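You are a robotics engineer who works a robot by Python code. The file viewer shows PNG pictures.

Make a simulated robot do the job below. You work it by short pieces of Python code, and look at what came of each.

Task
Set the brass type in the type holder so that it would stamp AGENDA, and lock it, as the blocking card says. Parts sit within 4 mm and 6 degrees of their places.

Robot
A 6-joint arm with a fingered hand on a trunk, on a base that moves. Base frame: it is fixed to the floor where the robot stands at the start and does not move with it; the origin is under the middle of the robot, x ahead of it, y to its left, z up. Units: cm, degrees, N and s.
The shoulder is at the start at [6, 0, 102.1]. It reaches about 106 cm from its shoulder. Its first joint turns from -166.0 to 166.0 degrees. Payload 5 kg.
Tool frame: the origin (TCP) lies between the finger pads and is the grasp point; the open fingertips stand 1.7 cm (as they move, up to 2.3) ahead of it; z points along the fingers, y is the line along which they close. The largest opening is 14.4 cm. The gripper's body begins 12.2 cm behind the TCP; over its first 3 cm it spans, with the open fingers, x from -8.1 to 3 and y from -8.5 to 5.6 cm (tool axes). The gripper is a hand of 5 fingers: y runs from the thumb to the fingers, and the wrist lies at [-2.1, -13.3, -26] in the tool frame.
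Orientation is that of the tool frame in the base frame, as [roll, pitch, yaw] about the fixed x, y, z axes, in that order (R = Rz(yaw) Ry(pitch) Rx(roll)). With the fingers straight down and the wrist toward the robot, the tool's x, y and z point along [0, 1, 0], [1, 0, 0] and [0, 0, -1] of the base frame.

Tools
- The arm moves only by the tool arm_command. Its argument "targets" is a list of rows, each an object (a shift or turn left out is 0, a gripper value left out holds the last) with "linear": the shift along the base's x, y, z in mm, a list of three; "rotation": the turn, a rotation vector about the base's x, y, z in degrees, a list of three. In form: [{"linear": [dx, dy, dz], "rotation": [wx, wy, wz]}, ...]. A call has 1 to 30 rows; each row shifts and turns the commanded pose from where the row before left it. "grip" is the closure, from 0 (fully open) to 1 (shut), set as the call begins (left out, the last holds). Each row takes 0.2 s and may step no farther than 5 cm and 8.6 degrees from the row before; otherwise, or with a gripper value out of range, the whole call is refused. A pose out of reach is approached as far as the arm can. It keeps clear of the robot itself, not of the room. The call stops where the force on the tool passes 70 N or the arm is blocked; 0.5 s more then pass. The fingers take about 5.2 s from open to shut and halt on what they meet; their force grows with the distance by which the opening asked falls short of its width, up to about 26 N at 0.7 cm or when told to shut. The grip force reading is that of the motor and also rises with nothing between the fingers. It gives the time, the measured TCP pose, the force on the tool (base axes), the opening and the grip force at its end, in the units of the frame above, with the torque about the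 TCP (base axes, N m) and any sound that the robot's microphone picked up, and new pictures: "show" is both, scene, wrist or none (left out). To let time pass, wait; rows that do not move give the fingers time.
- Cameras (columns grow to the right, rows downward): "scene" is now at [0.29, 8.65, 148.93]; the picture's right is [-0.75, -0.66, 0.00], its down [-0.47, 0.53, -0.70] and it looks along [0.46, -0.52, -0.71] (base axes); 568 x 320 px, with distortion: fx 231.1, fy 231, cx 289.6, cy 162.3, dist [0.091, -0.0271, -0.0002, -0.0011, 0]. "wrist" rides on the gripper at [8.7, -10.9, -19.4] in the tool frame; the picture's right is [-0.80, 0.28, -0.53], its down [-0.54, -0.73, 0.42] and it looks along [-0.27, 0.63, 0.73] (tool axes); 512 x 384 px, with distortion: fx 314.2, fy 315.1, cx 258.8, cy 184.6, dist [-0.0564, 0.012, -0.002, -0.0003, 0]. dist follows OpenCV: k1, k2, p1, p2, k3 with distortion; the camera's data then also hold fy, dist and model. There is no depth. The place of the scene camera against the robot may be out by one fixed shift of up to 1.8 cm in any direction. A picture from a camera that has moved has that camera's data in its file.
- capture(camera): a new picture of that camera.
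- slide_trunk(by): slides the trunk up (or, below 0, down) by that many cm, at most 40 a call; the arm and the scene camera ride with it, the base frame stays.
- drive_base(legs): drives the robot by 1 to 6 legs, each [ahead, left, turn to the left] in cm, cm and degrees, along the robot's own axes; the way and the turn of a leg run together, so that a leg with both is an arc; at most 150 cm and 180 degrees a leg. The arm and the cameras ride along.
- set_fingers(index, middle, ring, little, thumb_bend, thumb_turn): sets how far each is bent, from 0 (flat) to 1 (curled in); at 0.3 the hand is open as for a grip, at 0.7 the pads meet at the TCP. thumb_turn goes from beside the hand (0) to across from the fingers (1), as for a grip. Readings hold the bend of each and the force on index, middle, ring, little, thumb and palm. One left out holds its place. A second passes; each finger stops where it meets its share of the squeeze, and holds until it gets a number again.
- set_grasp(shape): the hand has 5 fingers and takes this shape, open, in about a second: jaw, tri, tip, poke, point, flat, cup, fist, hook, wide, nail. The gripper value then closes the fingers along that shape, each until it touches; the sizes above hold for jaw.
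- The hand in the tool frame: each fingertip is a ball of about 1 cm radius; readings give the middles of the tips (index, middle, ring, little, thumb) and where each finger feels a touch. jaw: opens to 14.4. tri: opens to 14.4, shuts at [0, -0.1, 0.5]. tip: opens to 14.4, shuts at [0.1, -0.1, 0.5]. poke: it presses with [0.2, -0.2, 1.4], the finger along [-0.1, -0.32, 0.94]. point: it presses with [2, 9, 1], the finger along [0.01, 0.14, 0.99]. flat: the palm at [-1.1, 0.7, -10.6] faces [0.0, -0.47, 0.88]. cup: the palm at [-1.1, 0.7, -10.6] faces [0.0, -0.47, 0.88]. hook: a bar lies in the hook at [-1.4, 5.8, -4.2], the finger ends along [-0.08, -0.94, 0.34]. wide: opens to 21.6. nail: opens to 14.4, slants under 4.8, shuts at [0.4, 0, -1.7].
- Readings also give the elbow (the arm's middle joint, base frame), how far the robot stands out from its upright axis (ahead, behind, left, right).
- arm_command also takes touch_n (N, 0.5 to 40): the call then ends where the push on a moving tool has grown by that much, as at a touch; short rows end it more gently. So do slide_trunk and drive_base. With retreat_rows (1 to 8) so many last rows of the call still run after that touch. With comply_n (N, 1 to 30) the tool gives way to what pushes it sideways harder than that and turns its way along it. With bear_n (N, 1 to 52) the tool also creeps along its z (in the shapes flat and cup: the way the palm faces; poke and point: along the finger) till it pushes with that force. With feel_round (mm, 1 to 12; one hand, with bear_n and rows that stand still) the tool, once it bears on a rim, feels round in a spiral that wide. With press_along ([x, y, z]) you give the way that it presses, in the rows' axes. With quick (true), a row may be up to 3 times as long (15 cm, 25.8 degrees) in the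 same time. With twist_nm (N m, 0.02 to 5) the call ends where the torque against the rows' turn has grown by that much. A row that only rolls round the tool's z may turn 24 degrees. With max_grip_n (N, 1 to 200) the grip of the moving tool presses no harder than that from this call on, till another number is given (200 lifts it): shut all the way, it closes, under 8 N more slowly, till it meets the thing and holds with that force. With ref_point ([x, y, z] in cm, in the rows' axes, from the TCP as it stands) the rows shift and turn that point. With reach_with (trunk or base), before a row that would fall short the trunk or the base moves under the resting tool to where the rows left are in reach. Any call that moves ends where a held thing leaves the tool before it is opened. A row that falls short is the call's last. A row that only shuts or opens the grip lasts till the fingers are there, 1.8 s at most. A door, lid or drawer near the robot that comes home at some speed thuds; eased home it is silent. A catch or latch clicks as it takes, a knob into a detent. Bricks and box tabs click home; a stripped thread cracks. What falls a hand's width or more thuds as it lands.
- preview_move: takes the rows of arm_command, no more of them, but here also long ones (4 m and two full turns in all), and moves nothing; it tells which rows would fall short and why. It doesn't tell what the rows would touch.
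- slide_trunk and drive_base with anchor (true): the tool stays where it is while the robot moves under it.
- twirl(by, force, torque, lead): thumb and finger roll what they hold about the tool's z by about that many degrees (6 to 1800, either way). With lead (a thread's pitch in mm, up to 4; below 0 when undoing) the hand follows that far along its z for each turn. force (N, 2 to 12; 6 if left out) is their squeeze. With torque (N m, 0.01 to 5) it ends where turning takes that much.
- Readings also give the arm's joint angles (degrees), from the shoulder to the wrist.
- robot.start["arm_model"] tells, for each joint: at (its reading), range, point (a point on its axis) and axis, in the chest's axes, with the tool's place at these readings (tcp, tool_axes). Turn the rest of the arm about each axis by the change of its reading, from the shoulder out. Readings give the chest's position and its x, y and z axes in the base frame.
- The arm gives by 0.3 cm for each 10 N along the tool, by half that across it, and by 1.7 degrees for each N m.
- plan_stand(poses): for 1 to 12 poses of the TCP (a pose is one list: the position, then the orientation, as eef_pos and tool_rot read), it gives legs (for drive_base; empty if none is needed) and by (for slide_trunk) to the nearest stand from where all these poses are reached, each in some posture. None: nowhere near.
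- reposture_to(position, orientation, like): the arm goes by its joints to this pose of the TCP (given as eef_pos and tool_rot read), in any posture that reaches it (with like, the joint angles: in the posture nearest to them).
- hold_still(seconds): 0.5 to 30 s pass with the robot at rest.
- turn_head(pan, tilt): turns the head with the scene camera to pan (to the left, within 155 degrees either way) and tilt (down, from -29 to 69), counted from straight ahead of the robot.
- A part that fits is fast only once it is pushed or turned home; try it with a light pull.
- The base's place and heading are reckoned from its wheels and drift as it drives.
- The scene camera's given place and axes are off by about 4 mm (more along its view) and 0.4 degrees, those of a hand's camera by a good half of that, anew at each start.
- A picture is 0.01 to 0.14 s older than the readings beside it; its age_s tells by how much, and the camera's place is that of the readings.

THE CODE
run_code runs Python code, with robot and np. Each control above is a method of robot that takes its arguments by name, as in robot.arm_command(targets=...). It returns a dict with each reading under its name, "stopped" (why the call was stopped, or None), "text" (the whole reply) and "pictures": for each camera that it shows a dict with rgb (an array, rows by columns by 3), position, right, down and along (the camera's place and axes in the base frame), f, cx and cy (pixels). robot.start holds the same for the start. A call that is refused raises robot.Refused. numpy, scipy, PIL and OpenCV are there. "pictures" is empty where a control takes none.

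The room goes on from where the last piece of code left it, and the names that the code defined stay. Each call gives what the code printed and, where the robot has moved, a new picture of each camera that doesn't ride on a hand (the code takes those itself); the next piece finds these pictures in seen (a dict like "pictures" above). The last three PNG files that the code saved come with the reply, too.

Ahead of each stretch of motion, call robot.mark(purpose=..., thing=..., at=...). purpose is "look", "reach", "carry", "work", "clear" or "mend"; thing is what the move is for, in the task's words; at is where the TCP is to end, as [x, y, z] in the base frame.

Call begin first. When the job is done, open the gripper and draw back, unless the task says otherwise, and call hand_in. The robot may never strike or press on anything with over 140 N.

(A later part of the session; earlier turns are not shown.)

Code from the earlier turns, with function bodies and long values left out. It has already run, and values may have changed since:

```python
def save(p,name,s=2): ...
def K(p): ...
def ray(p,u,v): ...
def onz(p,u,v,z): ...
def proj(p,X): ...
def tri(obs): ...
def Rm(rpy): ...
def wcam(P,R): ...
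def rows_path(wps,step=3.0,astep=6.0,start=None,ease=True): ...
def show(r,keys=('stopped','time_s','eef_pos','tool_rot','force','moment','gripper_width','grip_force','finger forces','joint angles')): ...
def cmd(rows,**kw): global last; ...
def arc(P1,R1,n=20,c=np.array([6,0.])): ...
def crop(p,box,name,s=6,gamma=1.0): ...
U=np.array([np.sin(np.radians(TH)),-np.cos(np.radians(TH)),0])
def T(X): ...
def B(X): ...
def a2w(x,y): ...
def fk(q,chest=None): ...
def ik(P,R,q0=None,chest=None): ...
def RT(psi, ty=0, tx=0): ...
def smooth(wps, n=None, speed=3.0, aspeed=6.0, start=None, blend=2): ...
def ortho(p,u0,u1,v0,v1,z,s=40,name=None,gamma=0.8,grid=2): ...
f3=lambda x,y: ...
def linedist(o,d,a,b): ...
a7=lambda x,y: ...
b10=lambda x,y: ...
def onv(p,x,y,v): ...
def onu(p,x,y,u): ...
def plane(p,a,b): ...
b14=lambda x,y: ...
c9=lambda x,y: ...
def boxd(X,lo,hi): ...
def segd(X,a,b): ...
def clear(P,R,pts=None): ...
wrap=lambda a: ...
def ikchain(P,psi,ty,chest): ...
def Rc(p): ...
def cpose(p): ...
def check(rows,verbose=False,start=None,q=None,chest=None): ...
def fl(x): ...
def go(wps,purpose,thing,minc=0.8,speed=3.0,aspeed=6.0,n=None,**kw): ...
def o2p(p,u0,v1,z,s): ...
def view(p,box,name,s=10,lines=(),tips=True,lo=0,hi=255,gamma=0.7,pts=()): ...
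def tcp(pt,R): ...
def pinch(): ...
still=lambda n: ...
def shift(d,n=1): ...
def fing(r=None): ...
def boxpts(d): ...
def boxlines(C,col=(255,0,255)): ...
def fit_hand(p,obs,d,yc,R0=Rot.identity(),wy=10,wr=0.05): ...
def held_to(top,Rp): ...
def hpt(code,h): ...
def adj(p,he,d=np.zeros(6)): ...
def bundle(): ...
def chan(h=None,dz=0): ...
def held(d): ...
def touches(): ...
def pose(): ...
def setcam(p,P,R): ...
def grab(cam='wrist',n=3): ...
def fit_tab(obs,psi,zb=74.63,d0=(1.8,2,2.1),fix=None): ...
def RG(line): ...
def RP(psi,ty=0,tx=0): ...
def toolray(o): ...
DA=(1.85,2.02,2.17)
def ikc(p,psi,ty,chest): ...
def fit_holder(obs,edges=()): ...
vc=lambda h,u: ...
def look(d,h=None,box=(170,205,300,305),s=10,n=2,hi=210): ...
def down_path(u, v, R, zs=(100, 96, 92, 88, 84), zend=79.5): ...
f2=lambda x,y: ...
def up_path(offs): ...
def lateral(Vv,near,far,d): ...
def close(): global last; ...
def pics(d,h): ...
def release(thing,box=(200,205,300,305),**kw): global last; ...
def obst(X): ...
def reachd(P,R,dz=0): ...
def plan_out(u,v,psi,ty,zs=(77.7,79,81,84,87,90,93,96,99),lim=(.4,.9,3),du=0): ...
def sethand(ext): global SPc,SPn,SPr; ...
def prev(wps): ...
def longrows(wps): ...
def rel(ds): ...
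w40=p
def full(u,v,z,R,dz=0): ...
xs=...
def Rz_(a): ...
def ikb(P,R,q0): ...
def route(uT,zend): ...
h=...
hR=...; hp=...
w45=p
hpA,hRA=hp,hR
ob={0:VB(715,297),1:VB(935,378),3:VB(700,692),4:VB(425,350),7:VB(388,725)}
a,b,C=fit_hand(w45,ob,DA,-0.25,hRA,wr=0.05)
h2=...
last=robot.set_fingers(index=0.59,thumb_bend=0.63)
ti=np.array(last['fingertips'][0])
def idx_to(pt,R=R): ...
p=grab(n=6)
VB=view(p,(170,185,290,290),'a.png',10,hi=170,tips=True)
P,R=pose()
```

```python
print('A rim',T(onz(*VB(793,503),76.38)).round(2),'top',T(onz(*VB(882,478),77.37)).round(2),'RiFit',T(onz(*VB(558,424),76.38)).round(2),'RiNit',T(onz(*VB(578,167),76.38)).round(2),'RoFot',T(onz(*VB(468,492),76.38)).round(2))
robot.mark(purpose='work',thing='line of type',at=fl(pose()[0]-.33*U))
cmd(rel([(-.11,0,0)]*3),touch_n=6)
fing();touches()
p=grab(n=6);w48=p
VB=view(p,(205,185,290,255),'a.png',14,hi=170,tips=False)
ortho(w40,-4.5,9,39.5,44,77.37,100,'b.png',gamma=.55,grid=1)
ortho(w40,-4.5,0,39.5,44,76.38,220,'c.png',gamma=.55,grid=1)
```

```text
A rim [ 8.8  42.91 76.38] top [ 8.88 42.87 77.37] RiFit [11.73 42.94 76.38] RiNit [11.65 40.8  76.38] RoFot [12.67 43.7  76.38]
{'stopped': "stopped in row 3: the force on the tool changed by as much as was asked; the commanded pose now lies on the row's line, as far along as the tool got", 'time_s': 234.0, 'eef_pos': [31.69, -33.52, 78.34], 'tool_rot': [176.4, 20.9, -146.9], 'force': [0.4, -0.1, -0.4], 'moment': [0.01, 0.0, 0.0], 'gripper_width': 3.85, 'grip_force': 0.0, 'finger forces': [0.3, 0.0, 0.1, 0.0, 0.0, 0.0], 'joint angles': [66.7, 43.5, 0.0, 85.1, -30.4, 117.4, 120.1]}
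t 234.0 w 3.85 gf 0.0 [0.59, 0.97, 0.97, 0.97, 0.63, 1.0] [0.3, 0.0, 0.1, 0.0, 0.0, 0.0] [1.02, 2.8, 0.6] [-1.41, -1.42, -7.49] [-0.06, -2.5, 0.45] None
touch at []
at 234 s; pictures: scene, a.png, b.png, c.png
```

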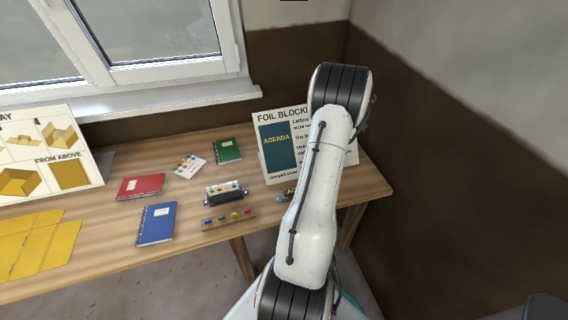

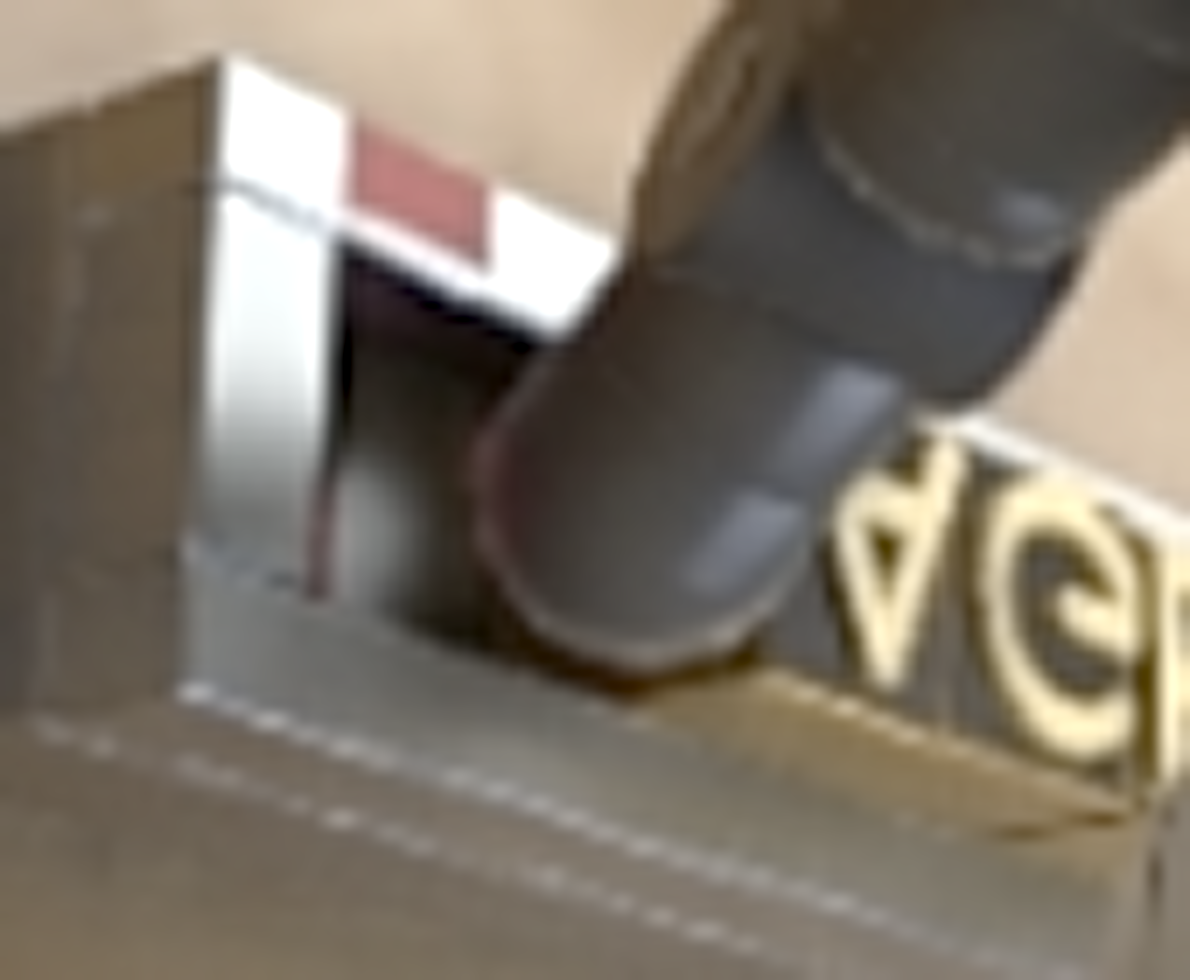

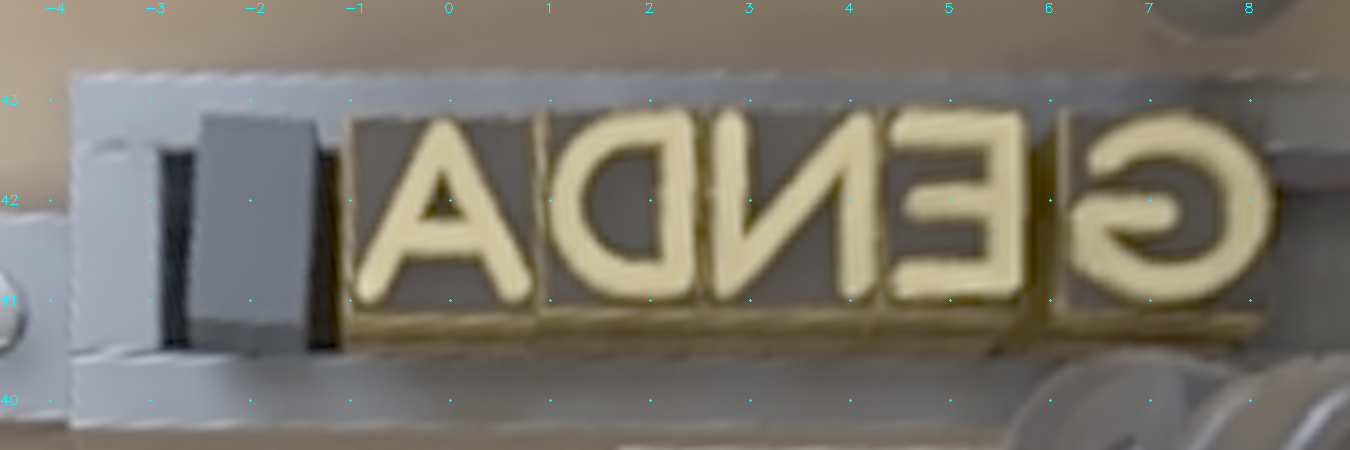

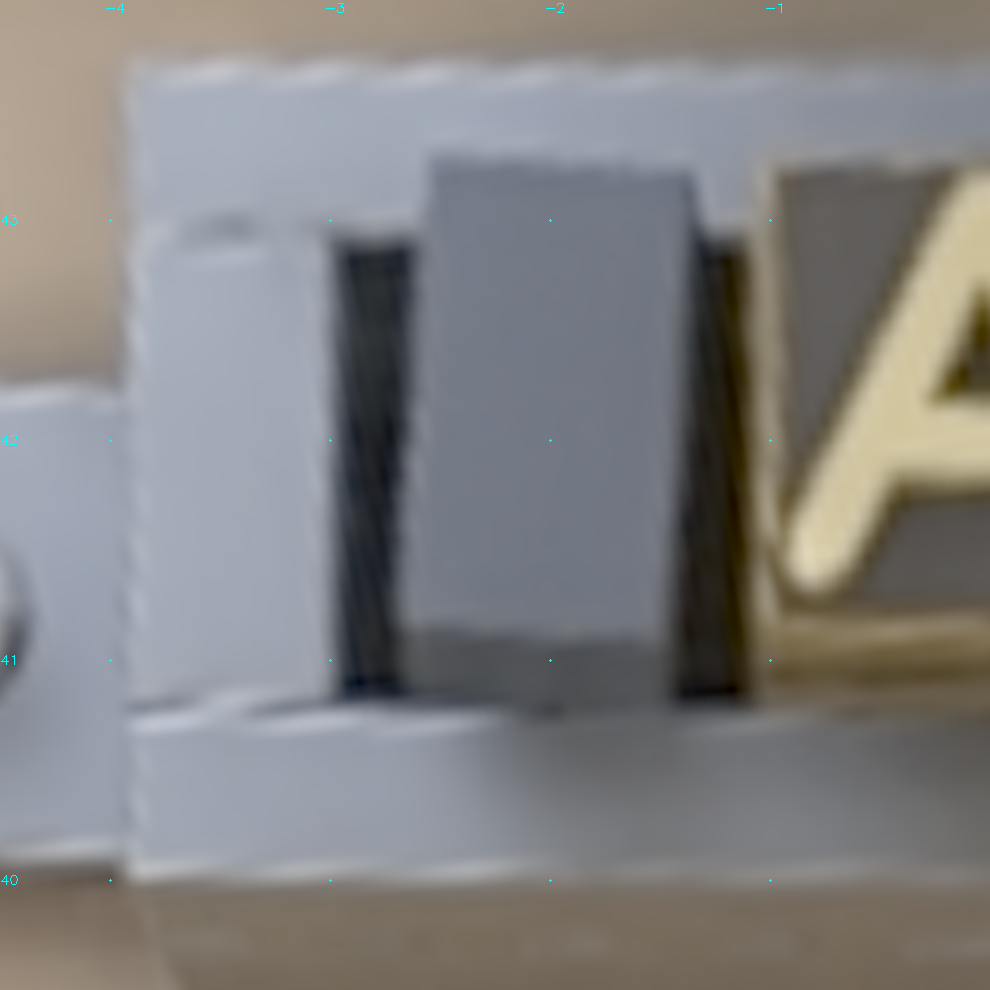

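```python
print('A rim',T(onz(*VB(632,712),76.38)).round(2),'top',T(onz(*VB(752,665),77.37)).round(2),'RiFit',T(onz(*VB(305,592),76.38)).round(2),'RiNit',T(onz(*VB(340,237),76.38)).round(2),'RoFot',T(onz(*VB(178,690),76.38)).round(2))
uS,vS=xs[:2];RS=RP(-47,-23.5,0.5)
def back(u,v,Rg,ty,zend=79.2):
    P,R=pose();Pt=T(P)
    W=[(Pt+[.3,-.6,2.5],R),(Pt+[.3,-2,6],R)]
    for pt,a in (((10,44.5,92),-150),((10.8,50,98),-114),((12,58,103),-82),((u-1,70,103.5),-52)):
        W.append((tcp(pt,RP(a,ty)),RP(a,ty)))
    return W+[(tcp((u,v+2,99),Rg),Rg),(tcp((u,v+1.2,88),Rg),Rg),(tcp((u,v+.2,82),Rg),Rg),(tcp((u,v,zend),Rg),Rg)]
w=back(uS,vS,RS,-22)
c=check(smooth([(B(p),R_) for p,R_ in w+[(tcp((uS,vS,76.3),RS),RS)]],speed=3.4,aspeed=7.9),verbose=True)
if c>1.5:
    go(w,'reach','grey spacer',speed=3.4,aspeed=7.9)
    p=grab(n=4);w49=p
    DS2=(1.17,2.03,1.97)
    Cs=B([uS,vS,76.6])+RT(-40.5).apply(boxpts(DS2))
    c=proj(p,Cs).mean(0).astype(int)
    V49=view(p,(c[0]-70,c[1]-40,c[0]+35,c[1]+45),'a.png',12,hi=170,tips=False)
    view(p,(c[0]-70,c[1]-50,c[0]+65,c[1]+55),'b.png',8,lines=boxlines(Cs),hi=220)
```

```text
A rim [ 8.66 42.9  76.38] top [ 8.77 42.8  77.37] RiFit [11.59 42.89 76.38] RiNit [11.45 40.72 76.38] RoFot [12.54 43.67 76.38]
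0 [10.6 44.6 79.4] [ 67  42   0  85 -31 119 119] 0.0 (3.3, 'card', 'tip')
1 [10.8 43.9 81.8] [ 67  39   0  86 -33 122 118] 0.0 (5.2, 'card', 'tip')
2 [10.8 43.  84.6] [ 67  36   0  88 -36 125 115] 0.0 (6.4, 'rwall', 'cam')
3 [10.5 43.3 86.2] [ 65  36   0  85 -44 131 107] 0.0 (7.6, 'rwall', 'cam')
4 [10.3 43.6 87.8] [ 63  36   0  83 -51 136 100] 0.0 (8.5, 'card', 'thumb')
5 [10.1 43.9 89.5] [ 60  35   0  82 -58 140  92] 0.0 (8.2, 'card', 'cam')
6 [ 9.9 44.2 91.1] [ 58  35   0  81 -65 144  84] 0.0 (7.6, 'card', 'cam')
7 [ 9.7 44.5 92.7] [ 55  34   0  80 -72 147  76] 0.0 (7.8, 'card', 'cam')
8 [ 9.9 45.6 94. ] [ 53  34   0  78 -77 148  69] 0.0 (8.4, 'card', 'cam')
9 [10.1 46.8 95.2] [ 51  34   0  76 -81 148  64] 0.0 (9.3, 'card', 'thumb')
10 [10.3 47.9 96.5] [ 49  34   0  75 -84 147  59] 0.0 (9.3, 'card', 'thumb')
11 [10.5 49.  97.8] [ 47  33   0  74 -86 144  55] 0.0 (9.4, 'card', 'thumb')
12 [10.7 50.4 99. ] [ 45  32   0  73 -87 141  52] 0.0 (9.4, 'card', 'thumb')
13 [ 11.   52.3 100.2] [ 44  32   0  72 -88 137  48] 0.0 (9.3, 'card', 'thumb')
14 [ 11.4  54.2 101.4] [ 42  32   0  70 -88 133  45] 0.0 (9.1, 'card', 'thumb')
15 [ 11.7  56.1 102.6] [ 41  32   0  69 -87 127  43] 0.0 (8.3, 'card', 'load')
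16 [ 12.   58.1 103.7] [ 40  32   0  68 -86 122  40] 0.0 (7.2, 'card', 'load')
17 [ 12.7  61.1 103.8] [ 40  33   0  65 -84 115  38] 0.0 (5.0, 'card', 'load')
18 [ 13.3  64.2 103.9] [ 40  35   0  62 -82 109  35] 0.0 (3.6, 'card', 'load')
19 [ 14.   67.2 104. ] [ 40  37   0  60 -80 102  33] 0.0 (3.9, 'card', 'load')
20 [ 14.6  70.2 103.8] [ 40  39   0  56 -77  96  30] 0.0 (5.2, 'card', 'tip')
21 [ 15.   72.8 101.9] [ 40  44   0  50 -77  95  28] 0.0 (5.5, 'card', 'tip')
22 [15.5 75.4 99.9] [ 40  50   0  43 -77  95  25] 0.0 (6.3, 'wall', 'cam')
23 [15.5 75.5 96.8] [ 40  51   0  47 -76  91  29] 0.0 (6.2, 'wall', 'cam')
24 [15.5 75.2 93.5] [ 40  51   0  51 -75  87  35] 0.0 (6.4, 'wall', 'cam')
25 [15.5 75.  90.3] [ 40  51   0  55 -75  84  39] 0.0 (5.4, 'card', 'curl')
26 [15.5 74.6 87. ] [ 40  52   0  58 -75  80  44] 0.0 (4.8, 'card', 'curl')
27 [15.5 74.1 83.8] [ 40  53   0  61 -75  77  48] 0.0 (3.8, 'sill', 'cam')
28 [15.5 73.7 80.5] [ 40  55   0  63 -75  75  52] 0.0 (2.2, 'sill', 'cam')
29 [15.5 73.7 78.1] [ 41  57   0  63 -76  73  55] 0.0 (1.9, 'sill', 'cam')
30 [15.5 73.7 76.9] [ 41  58   0  63 -76  73  56] 0.0 (1.9, 'sill', 'cam')
rows 31 worst (1.9, 'sill', 'cam', 29) end (1.9, 'sill', 'cam') [ 41  58   0  63 -76  73  56]
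rows 30 worst (2.0, 'sill', 'cam', 29) end (2.0, 'sill', 'cam') [ 41  55   0  63 -76  74  53]
{'stopped': None, 'time_s': 240.9, 'eef_pos': [52.75, -53.7, 79.59], 'tool_rot': [173.6, 23.0, -6.8], 'force': [0.6, -0.6, 0.5], 'moment': [0.01, 0.03, -0.01], 'gripper_width': 3.98, 'grip_force': 0.1, 'finger forces': [0.0, 0.0, 0.1, 0.0, 0.0, 0.0], 'joint angles': [40.7, 55.4, 0.0, 62.9, -75.4, 74.5, 52.7]}
at 241 s; pictures: scene, a.png, b.png
```

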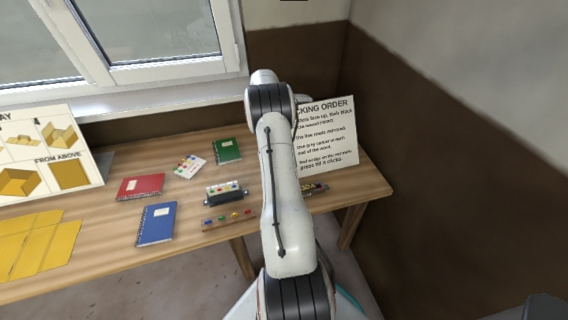

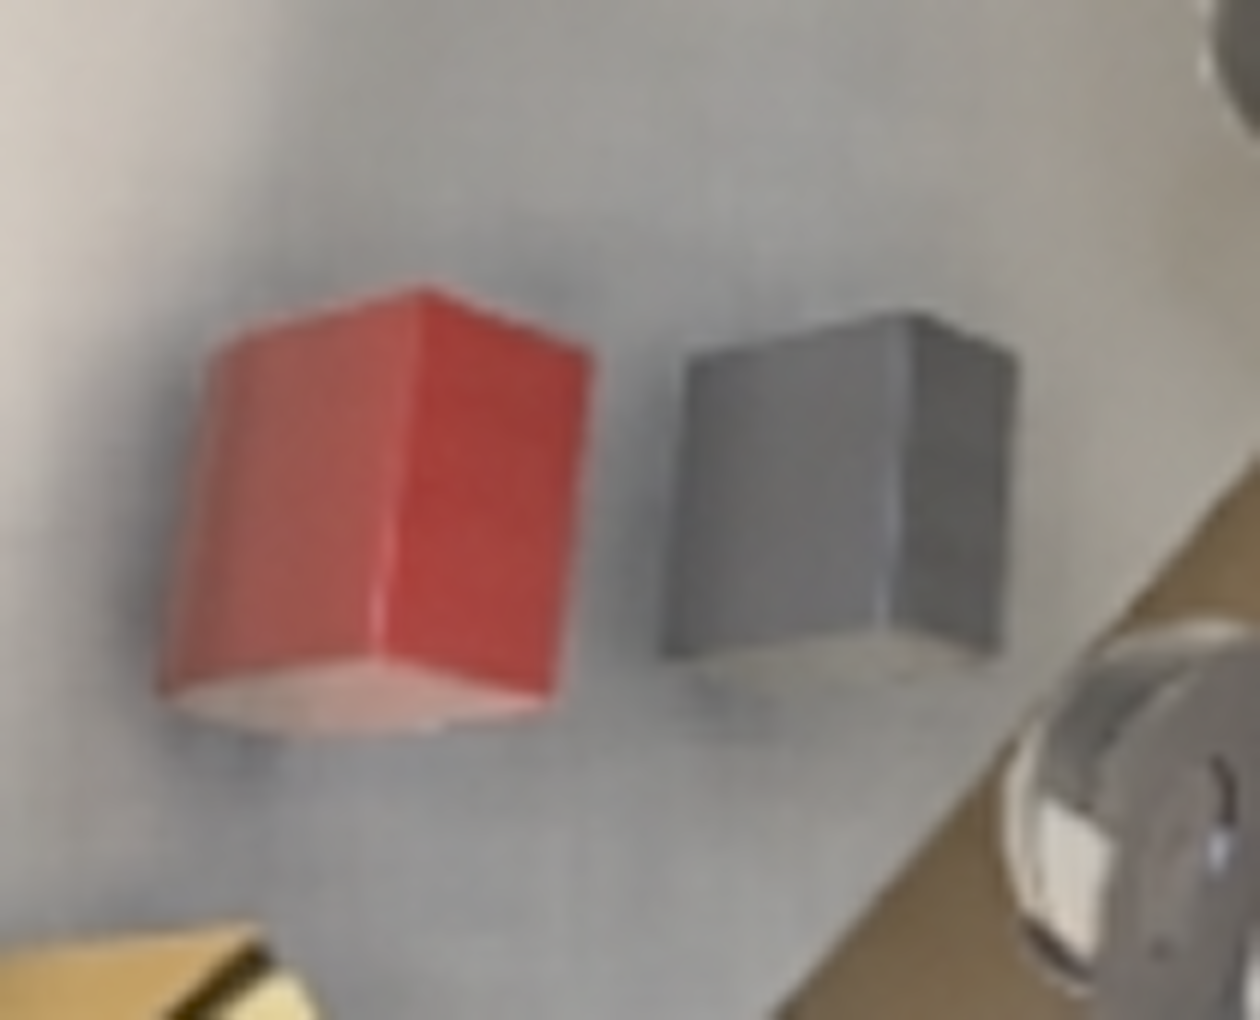

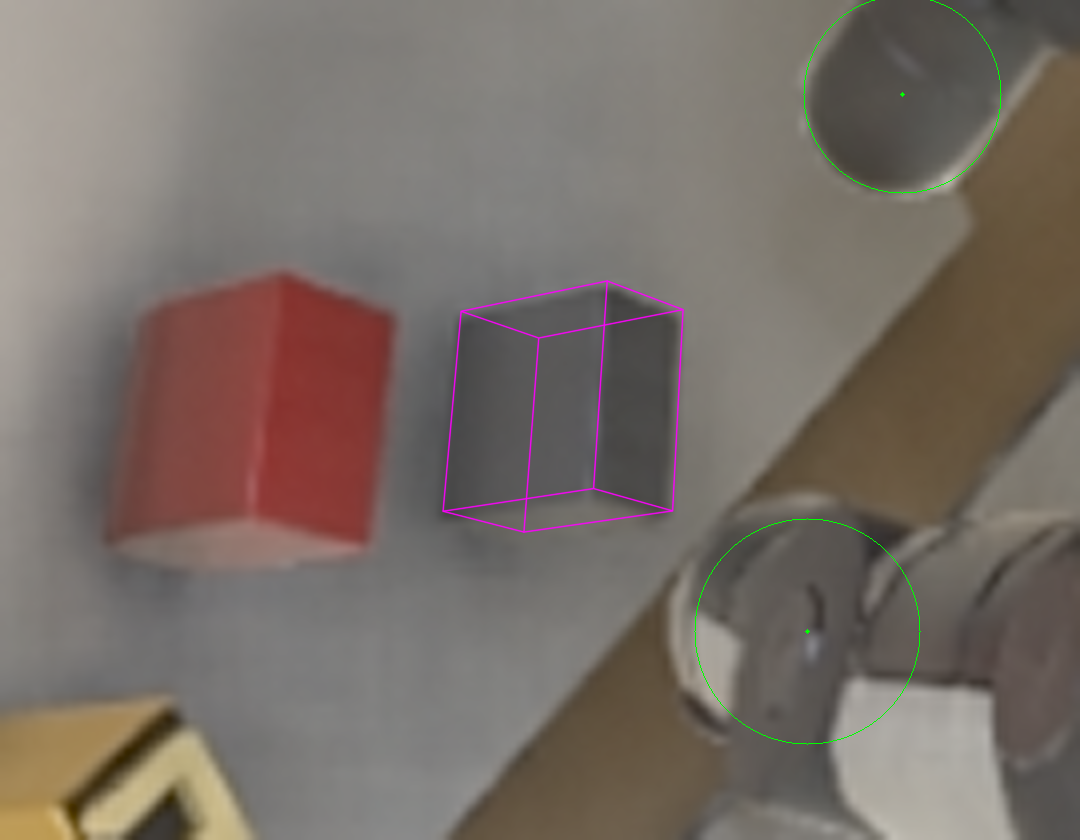

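```python
xs=fit_tab({0:V49(910,310),1:V49(1020,358),2:V49(1002,660),3:V49(885,622),4:V49(686,358),7:V49(660,660)},-40,d0=(1.2,2.02,1.9),fix=(.5,2,.5))
xw=fit_tab({0:V49(424,285),1:V49(597,352),2:V49(555,700),3:V49(376,657),4:V49(213,353),7:V49(158,697),6:V49(335,740)},-42,d0=(1.35,2.02,1.8),fix=(.5,2,.5))
uS,vS=xs[:2]
r=go([(tcp((uS,vS+.05,78.3),RS),RS),(tcp((uS+.05,vS+.05,76.4),RS),RS)],'reach','grey spacer',speed=.7,aspeed=2.5,touch_n=4)
print(pinch());touches();fing()
p=grab(n=4);w50=p
V50=view(p,(200,205,300,305),'b.png',11,hi=170,tips=True,lines=boxlines(B([uS,vS,74.63+xs[5]])+RT(xs[2]).apply(boxpts(xs[3:6]))))
P,R=pose();print([T(P+R.apply(t)).round(2) for t in p['tips'][[0,4]]],last['force'])
```

```text
u,v,psi,w,l,h [ 15.33  73.87 -41.32   1.15   2.03   1.98] rms 0.11
u,v,psi,w,l,h [ 11.83  75.69 -41.21   1.34   2.07   1.86] rms 0.33
rows 6 worst (1.9, 'sill', 'cam', 0) end (1.9, 'sill', 'cam') [ 40  57   0  63 -76  73  56]
{'stopped': None, 'time_s': 242.4, 'eef_pos': [53.09, -53.4, 77.17], 'tool_rot': [173.4, 22.6, -6.6], 'force': [-0.1, 0.6, -0.2], 'moment': [-0.03, -0.02, -0.02], 'gripper_width': 3.98, 'grip_force': 0.0, 'finger forces': [0.1, 0.0, 0.0, 0.1, 0.1, 0.0], 'joint angles': [40.5, 57.4, 0.0, 62.9, -76.0, 73.1, 55.5]}
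[15.3  73.94 76.54]
touch at []
t 242.4 w 3.98 gf 0.0 [0.59, 0.97, 0.97, 0.97, 0.63, 1.0] [0.1, 0.0, 0.0, 0.1, 0.1, 0.0] [0.86, 2.94, 0.48] [-1.41, -1.42, -7.49] [-0.06, -2.5, 0.45] None
[array([17.74, 75.71, 76.73]), array([13.39, 72.32, 76.53])] [-0.1, 0.6, -0.2]
at 242 s; pictures: scene, b.png
```

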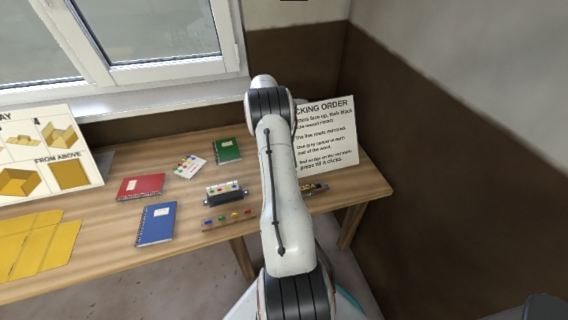

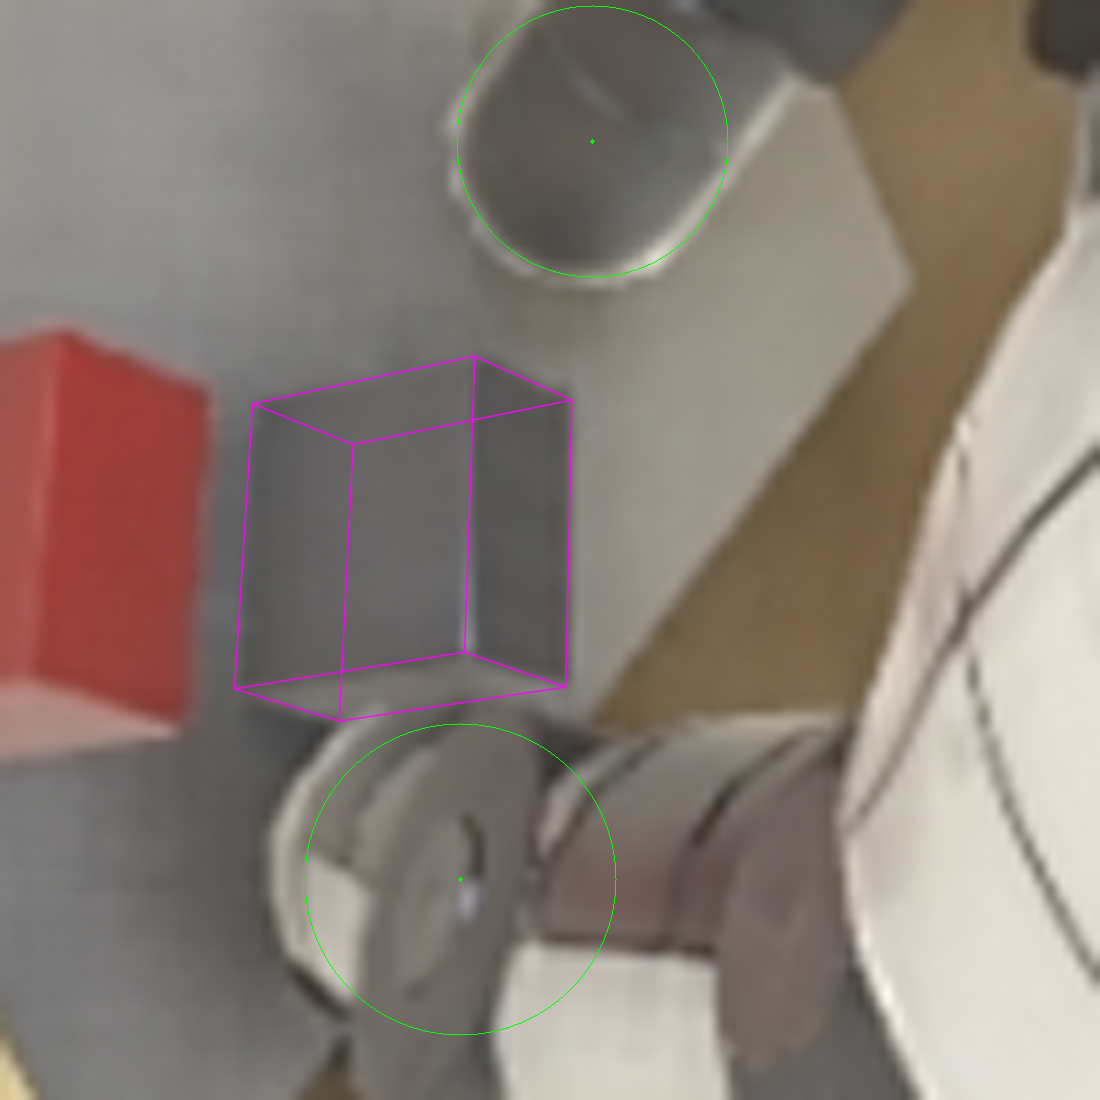

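```python
cmd(rel([(0.02,-.02,-.11)]*2),touch_n=4);print(pinch())
close()
p=grab(n=4);w51=p
V51=view(p,(205,220,285,290),'b.png',14,hi=150,tips=False)
```

```text
{'stopped': None, 'time_s': 243.1, 'eef_pos': [52.94, -53.44, 77.02], 'tool_rot': [173.2, 22.5, -6.8], 'force': [0.7, -0.3, -0.7], 'moment': [-0.02, -0.04, 0.04], 'gripper_width': 3.98, 'grip_force': 0.0, 'finger forces': [0.0, 0.0, 0.0, 0.0, 0.0, 0.1], 'joint angles': [40.5, 57.3, 0.0, 63.3, -76.0, 72.8, 56.0]}
[15.35 73.88 76.4 ]
t 244.4 w 2.4 gf 3.2 [0.67, 0.97, 0.97, 0.97, 0.67, 1.0] [3.9, 0.0, 0.0, 0.1, 3.7, 0.1] [1.03, 1.7, 0.52] [-1.41, -1.42, -7.49] [-0.11, -2.13, 0.51] [[0.75, 0.86, 0.49], None, None, None, [0.26, -1.21, 0.47]]
touch at [[16.03, 74.57, 76.39], None, None, None, [14.43, 73.17, 76.37]]
at 244 s; pictures: scene, b.png
```

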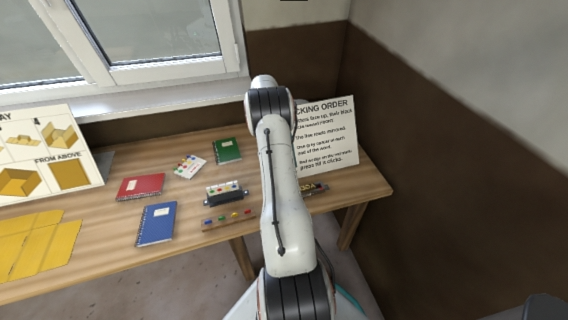

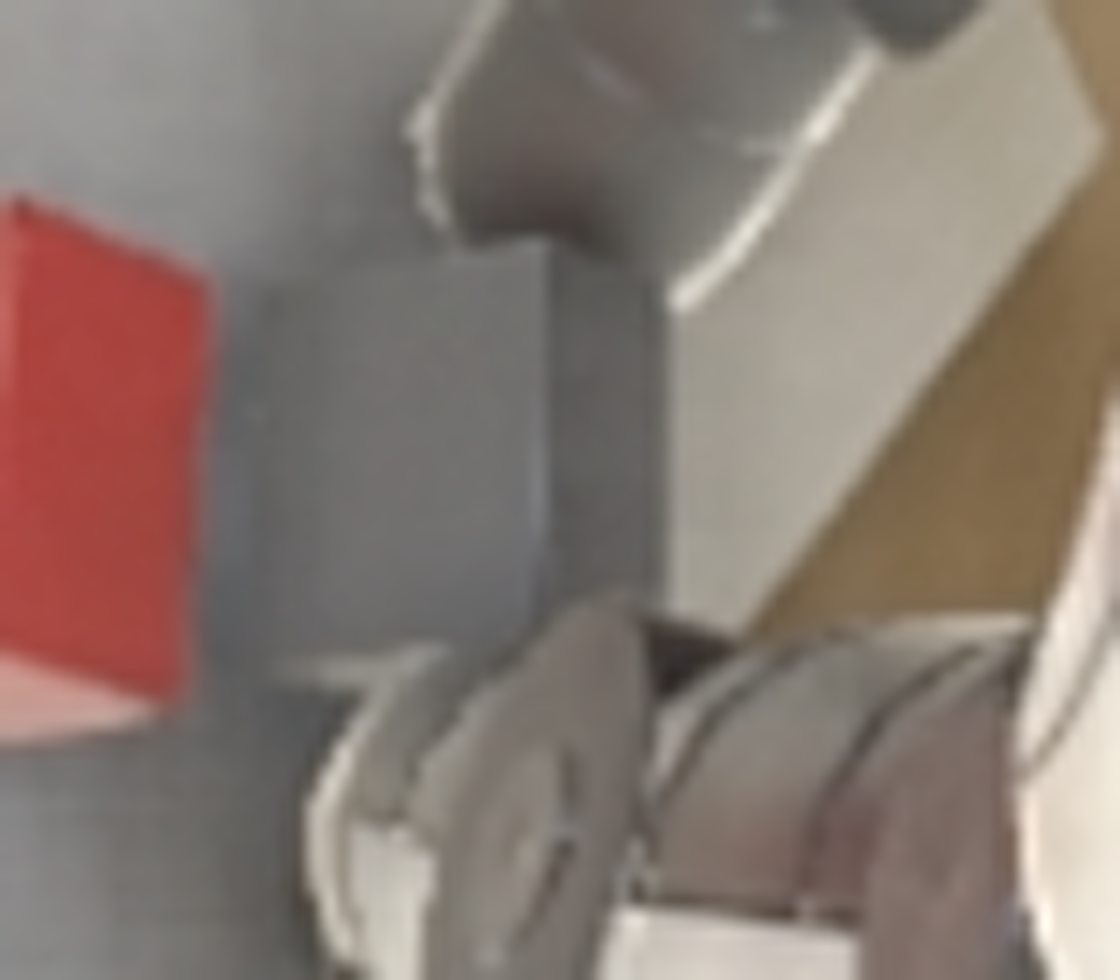

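```python
DS2=(1.17,2.03,1.98)
ob={0:V51(548,237),1:V51(672,290),3:V51(538,625),4:V51(268,297),7:V51(245,668)}
x=fit_tab(ob,-41,d0=DS2,fix=(5,5,5))
hp,hR,C=fit_hand(w51,ob,DS2,-0.17,pose()[1].inv()*RT(x[2]),wr=0.2);print(T(C).round(2)[[0,4]])
uT=11.65-2.85+0.25+0.6
wS=up_path([(0,3),(.6,6),(1.5,13),(2,22)])+[held_to((14.3,70,104),RT(-48))]+route(uT,79.8)[1:]
r=go(wS,'carry','grey spacer',speed=3.3,aspeed=7.7,minc=1.6)
fing()
p,VA,VB=pics(DS2,h);w52=p
```

```text
u,v,psi,w,l,h [ 15.35  73.85 -40.83   1.15   2.07   1.96] rms 0.1
in hand [ 0.41 -0.14  0.18 -1.09 -0.31 -0.59] res [-0.   0.1  0.3  0.1  0.  -0.2 -0.3  0.1 -0.  -0.1  0.  -0.2 -0.1 -0.1]
[[15.43 75.05 76.7 ]
 [15.46 75.05 74.72]]
rows 30 worst (1.8, 'sill', 'cam', 0) end (6.0, 'card', 'tip') [ 67  39   0  91 -32 119 117]
{'stopped': None, 'time_s': 250.9, 'eef_pos': [29.51, -30.89, 80.0], 'tool_rot': [173.9, 22.4, -146.2], 'force': [0.3, 0.6, -0.3], 'moment': [-0.01, 0.0, -0.01], 'gripper_width': 2.28, 'grip_force': 6.0, 'finger forces': [6.2, 0.0, 0.0, 0.0, 6.2, 0.0], 'joint angles': [67.5, 39.6, 0.0, 90.2, -32.8, 119.9, 116.4]}
t 250.9 w 2.28 gf 6.0 [0.66, 0.97, 0.97, 0.97, 0.66, 1.0] [6.2, 0.0, 0.0, 0.0, 6.2, 0.0] [0.96, 1.69, 0.55] [-1.41, -1.42, -7.49] [0.04, -1.93, 0.49] [[0.64, 0.97, 0.46], None, None, None, [0.33, -1.19, 0.4]]
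at 251 s; pictures: scene, c.png, a.png, b.png
```

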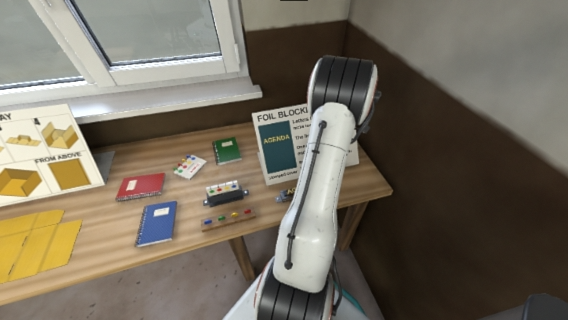

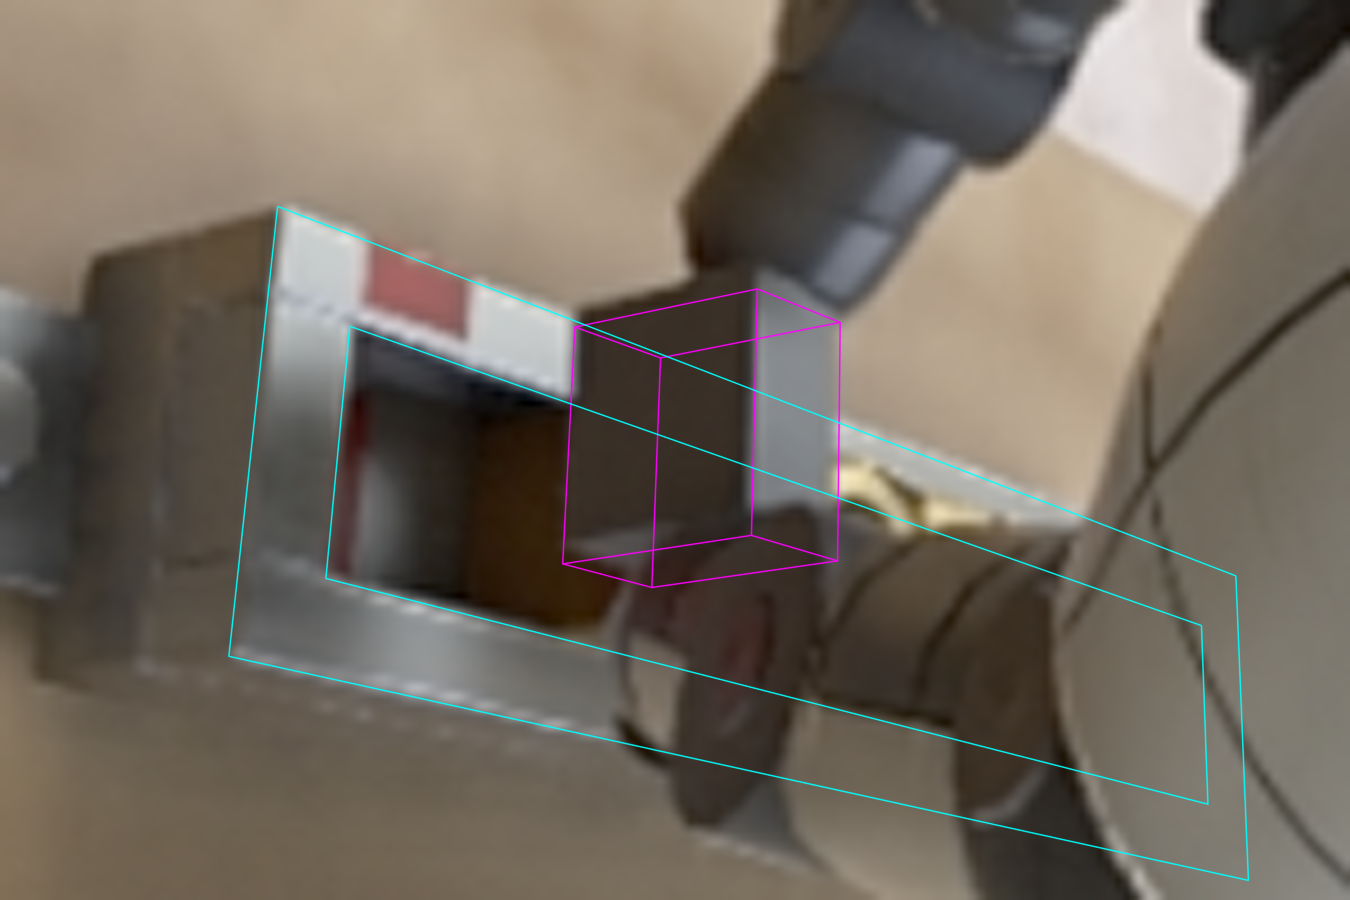

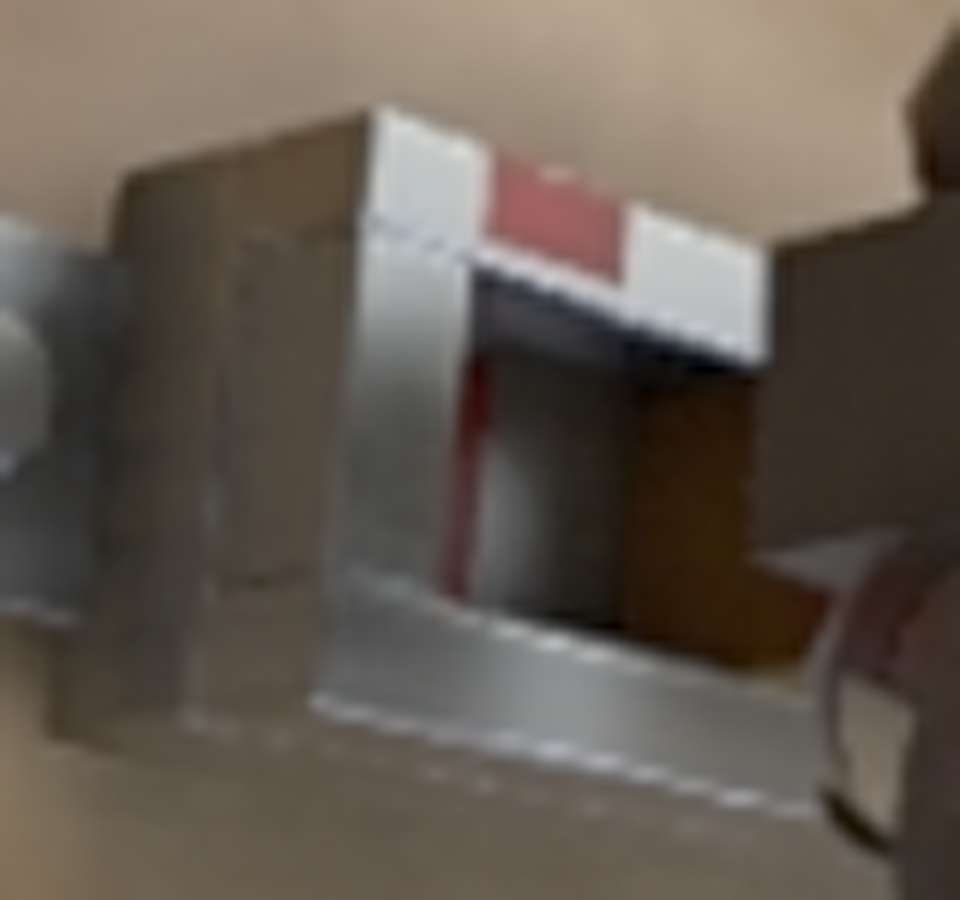

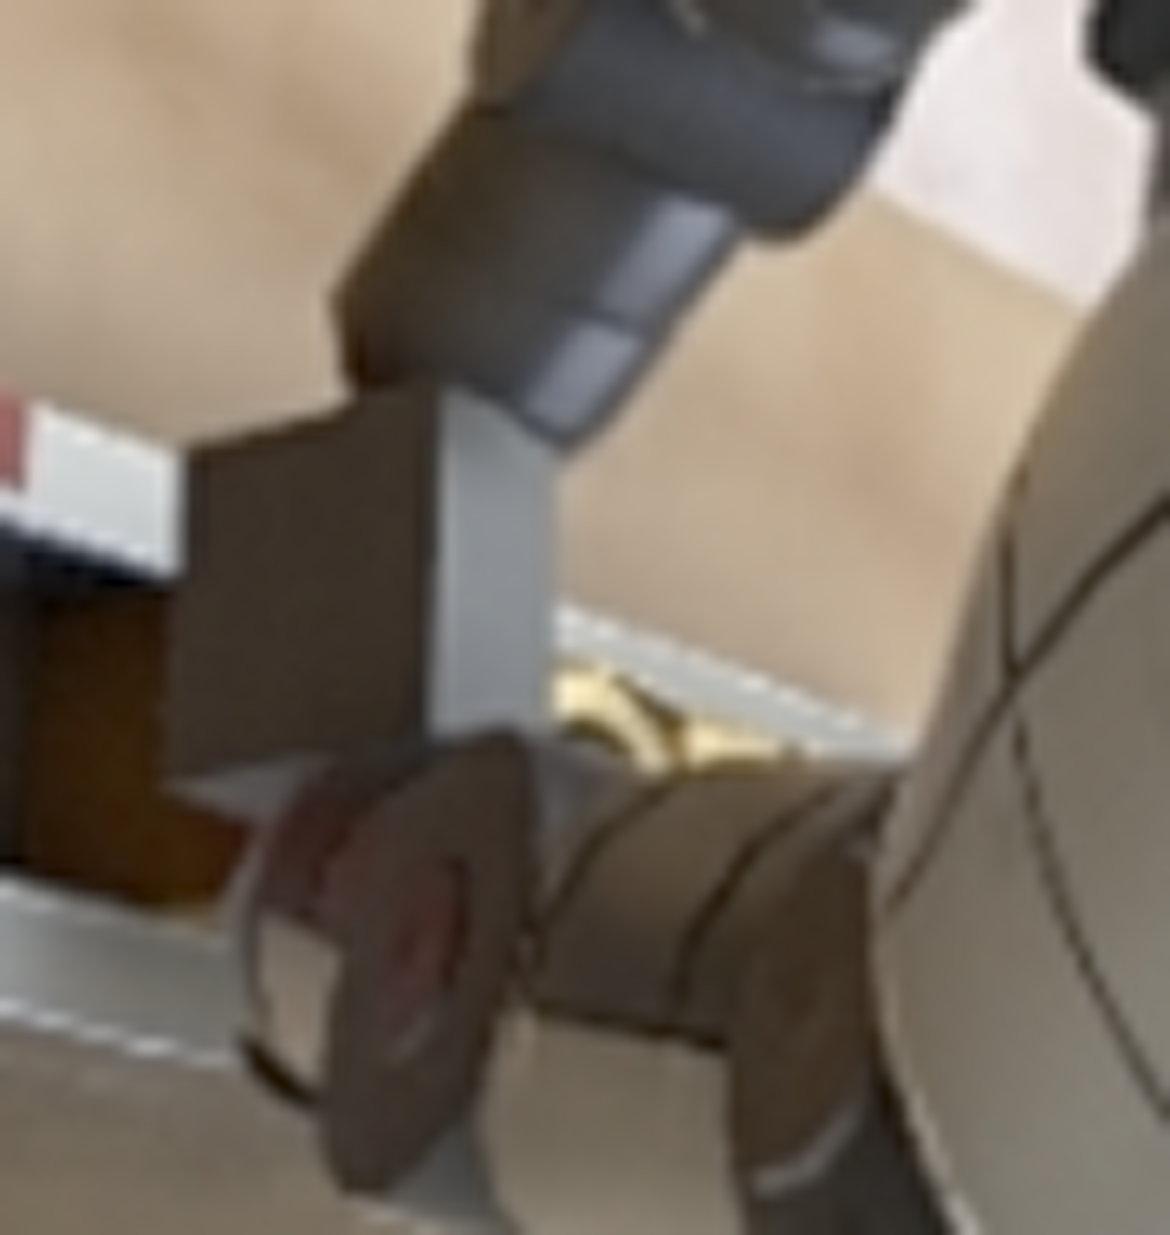

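```python
h=fit_holder([('RoNot',VA(376,103)),('RiNit',VA(474,267)),('RiFit',VA(438,598)),('RoFot',VA(310,707)),('RoNob',VA(122,178)),('RoFob',VA(50,737))],
 [('Not',VB(800,703)),('Not',VA(750,243)),('Nit',VA(740,365)),('Fit',VA(640,645)),('Fot',VA(780,812))])
print('Rend',hpt('RiNit',h).round(2),'A foot',T(onz(*VA(637,395),75.2)).round(2),T(onz(*VA(622,620),75.2)).round(2),'A rim',T(onz(*VA(735,675),76.38)).round(2))
for n_,o in dict(Not=VA(750,243),Nit=VA(740,365),Fit=VA(640,645),Fot=VA(780,812)).items(): print(n_,T(onz(*o,76.38)).round(2))
hR0=hR
ob={0:VB(441,383),1:VB(560,445),3:VB(426,742),4:VB(187,452),7:VB(167,788)}
for d in ((1.17,2.07,1.98),DS2):
    hp,hR,C=fit_hand(w52,ob,d,-0.08,hR0,wr=0.1);print(T(C).round(2)[4:],T(C).mean(0).round(2), (RT(-180).inv()*pose()[1]*hR).as_rotvec(degrees=True).round(1))
view(w52,(210,215,290,290),'b.png',14,hi=200,tips=False,lines=boxlines(C)+chan(h))
ortho(w52,7.5,12,39.5,44,T(C)[0,2],220,'c.png',gamma=.6,grid=1)
```

```text
holder [ 4.16 41.81 -0.3 ] rms 0.33 LiNit [-3.29 40.78 76.38] LiFit [-3.28 42.92 76.38]
Rend [11.6  40.7  76.38] A foot [ 8.73 40.74 75.2 ] [ 8.72 42.33 75.2 ] A rim [ 8.85 42.84 76.38]
Not [ 8.94 39.87 76.38]
Nit [ 8.97 40.75 76.38]
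Fit [ 9.79 42.8  76.38]
Fot [ 8.31 43.66 76.38]
in hand [ 0.51 -0.03  0.12  1.14 -2.57  2.09] res [-0.   0.2  0.4 -0.3  0.1 -0.  -0.1 -0.1 -0.4  0.4  0.2  0.1 -0.3  0.2]
[[10.29 40.48 77.76]
 [ 9.12 40.52 77.81]
 [ 9.2  42.59 77.84]
 [10.37 42.55 77.8 ]] [ 9.78 41.52 78.79] [ 0.9 -2.3  2.1]
in hand [ 0.52 -0.04  0.09  0.42 -2.56  1.47] res [-0.1  0.4  0.4 -0.2  0.1 -0.2 -0.2 -0.  -0.3  0.1  0.1  0.  -0.3  0.1]
[[10.33 40.5  77.79]
 [ 9.16 40.53 77.84]
 [ 9.2  42.56 77.86]
 [10.37 42.53 77.81]] [ 9.81 41.52 78.81] [ 0.6 -2.5  1.3]
at 251 s; pictures: b.png, c.png
```

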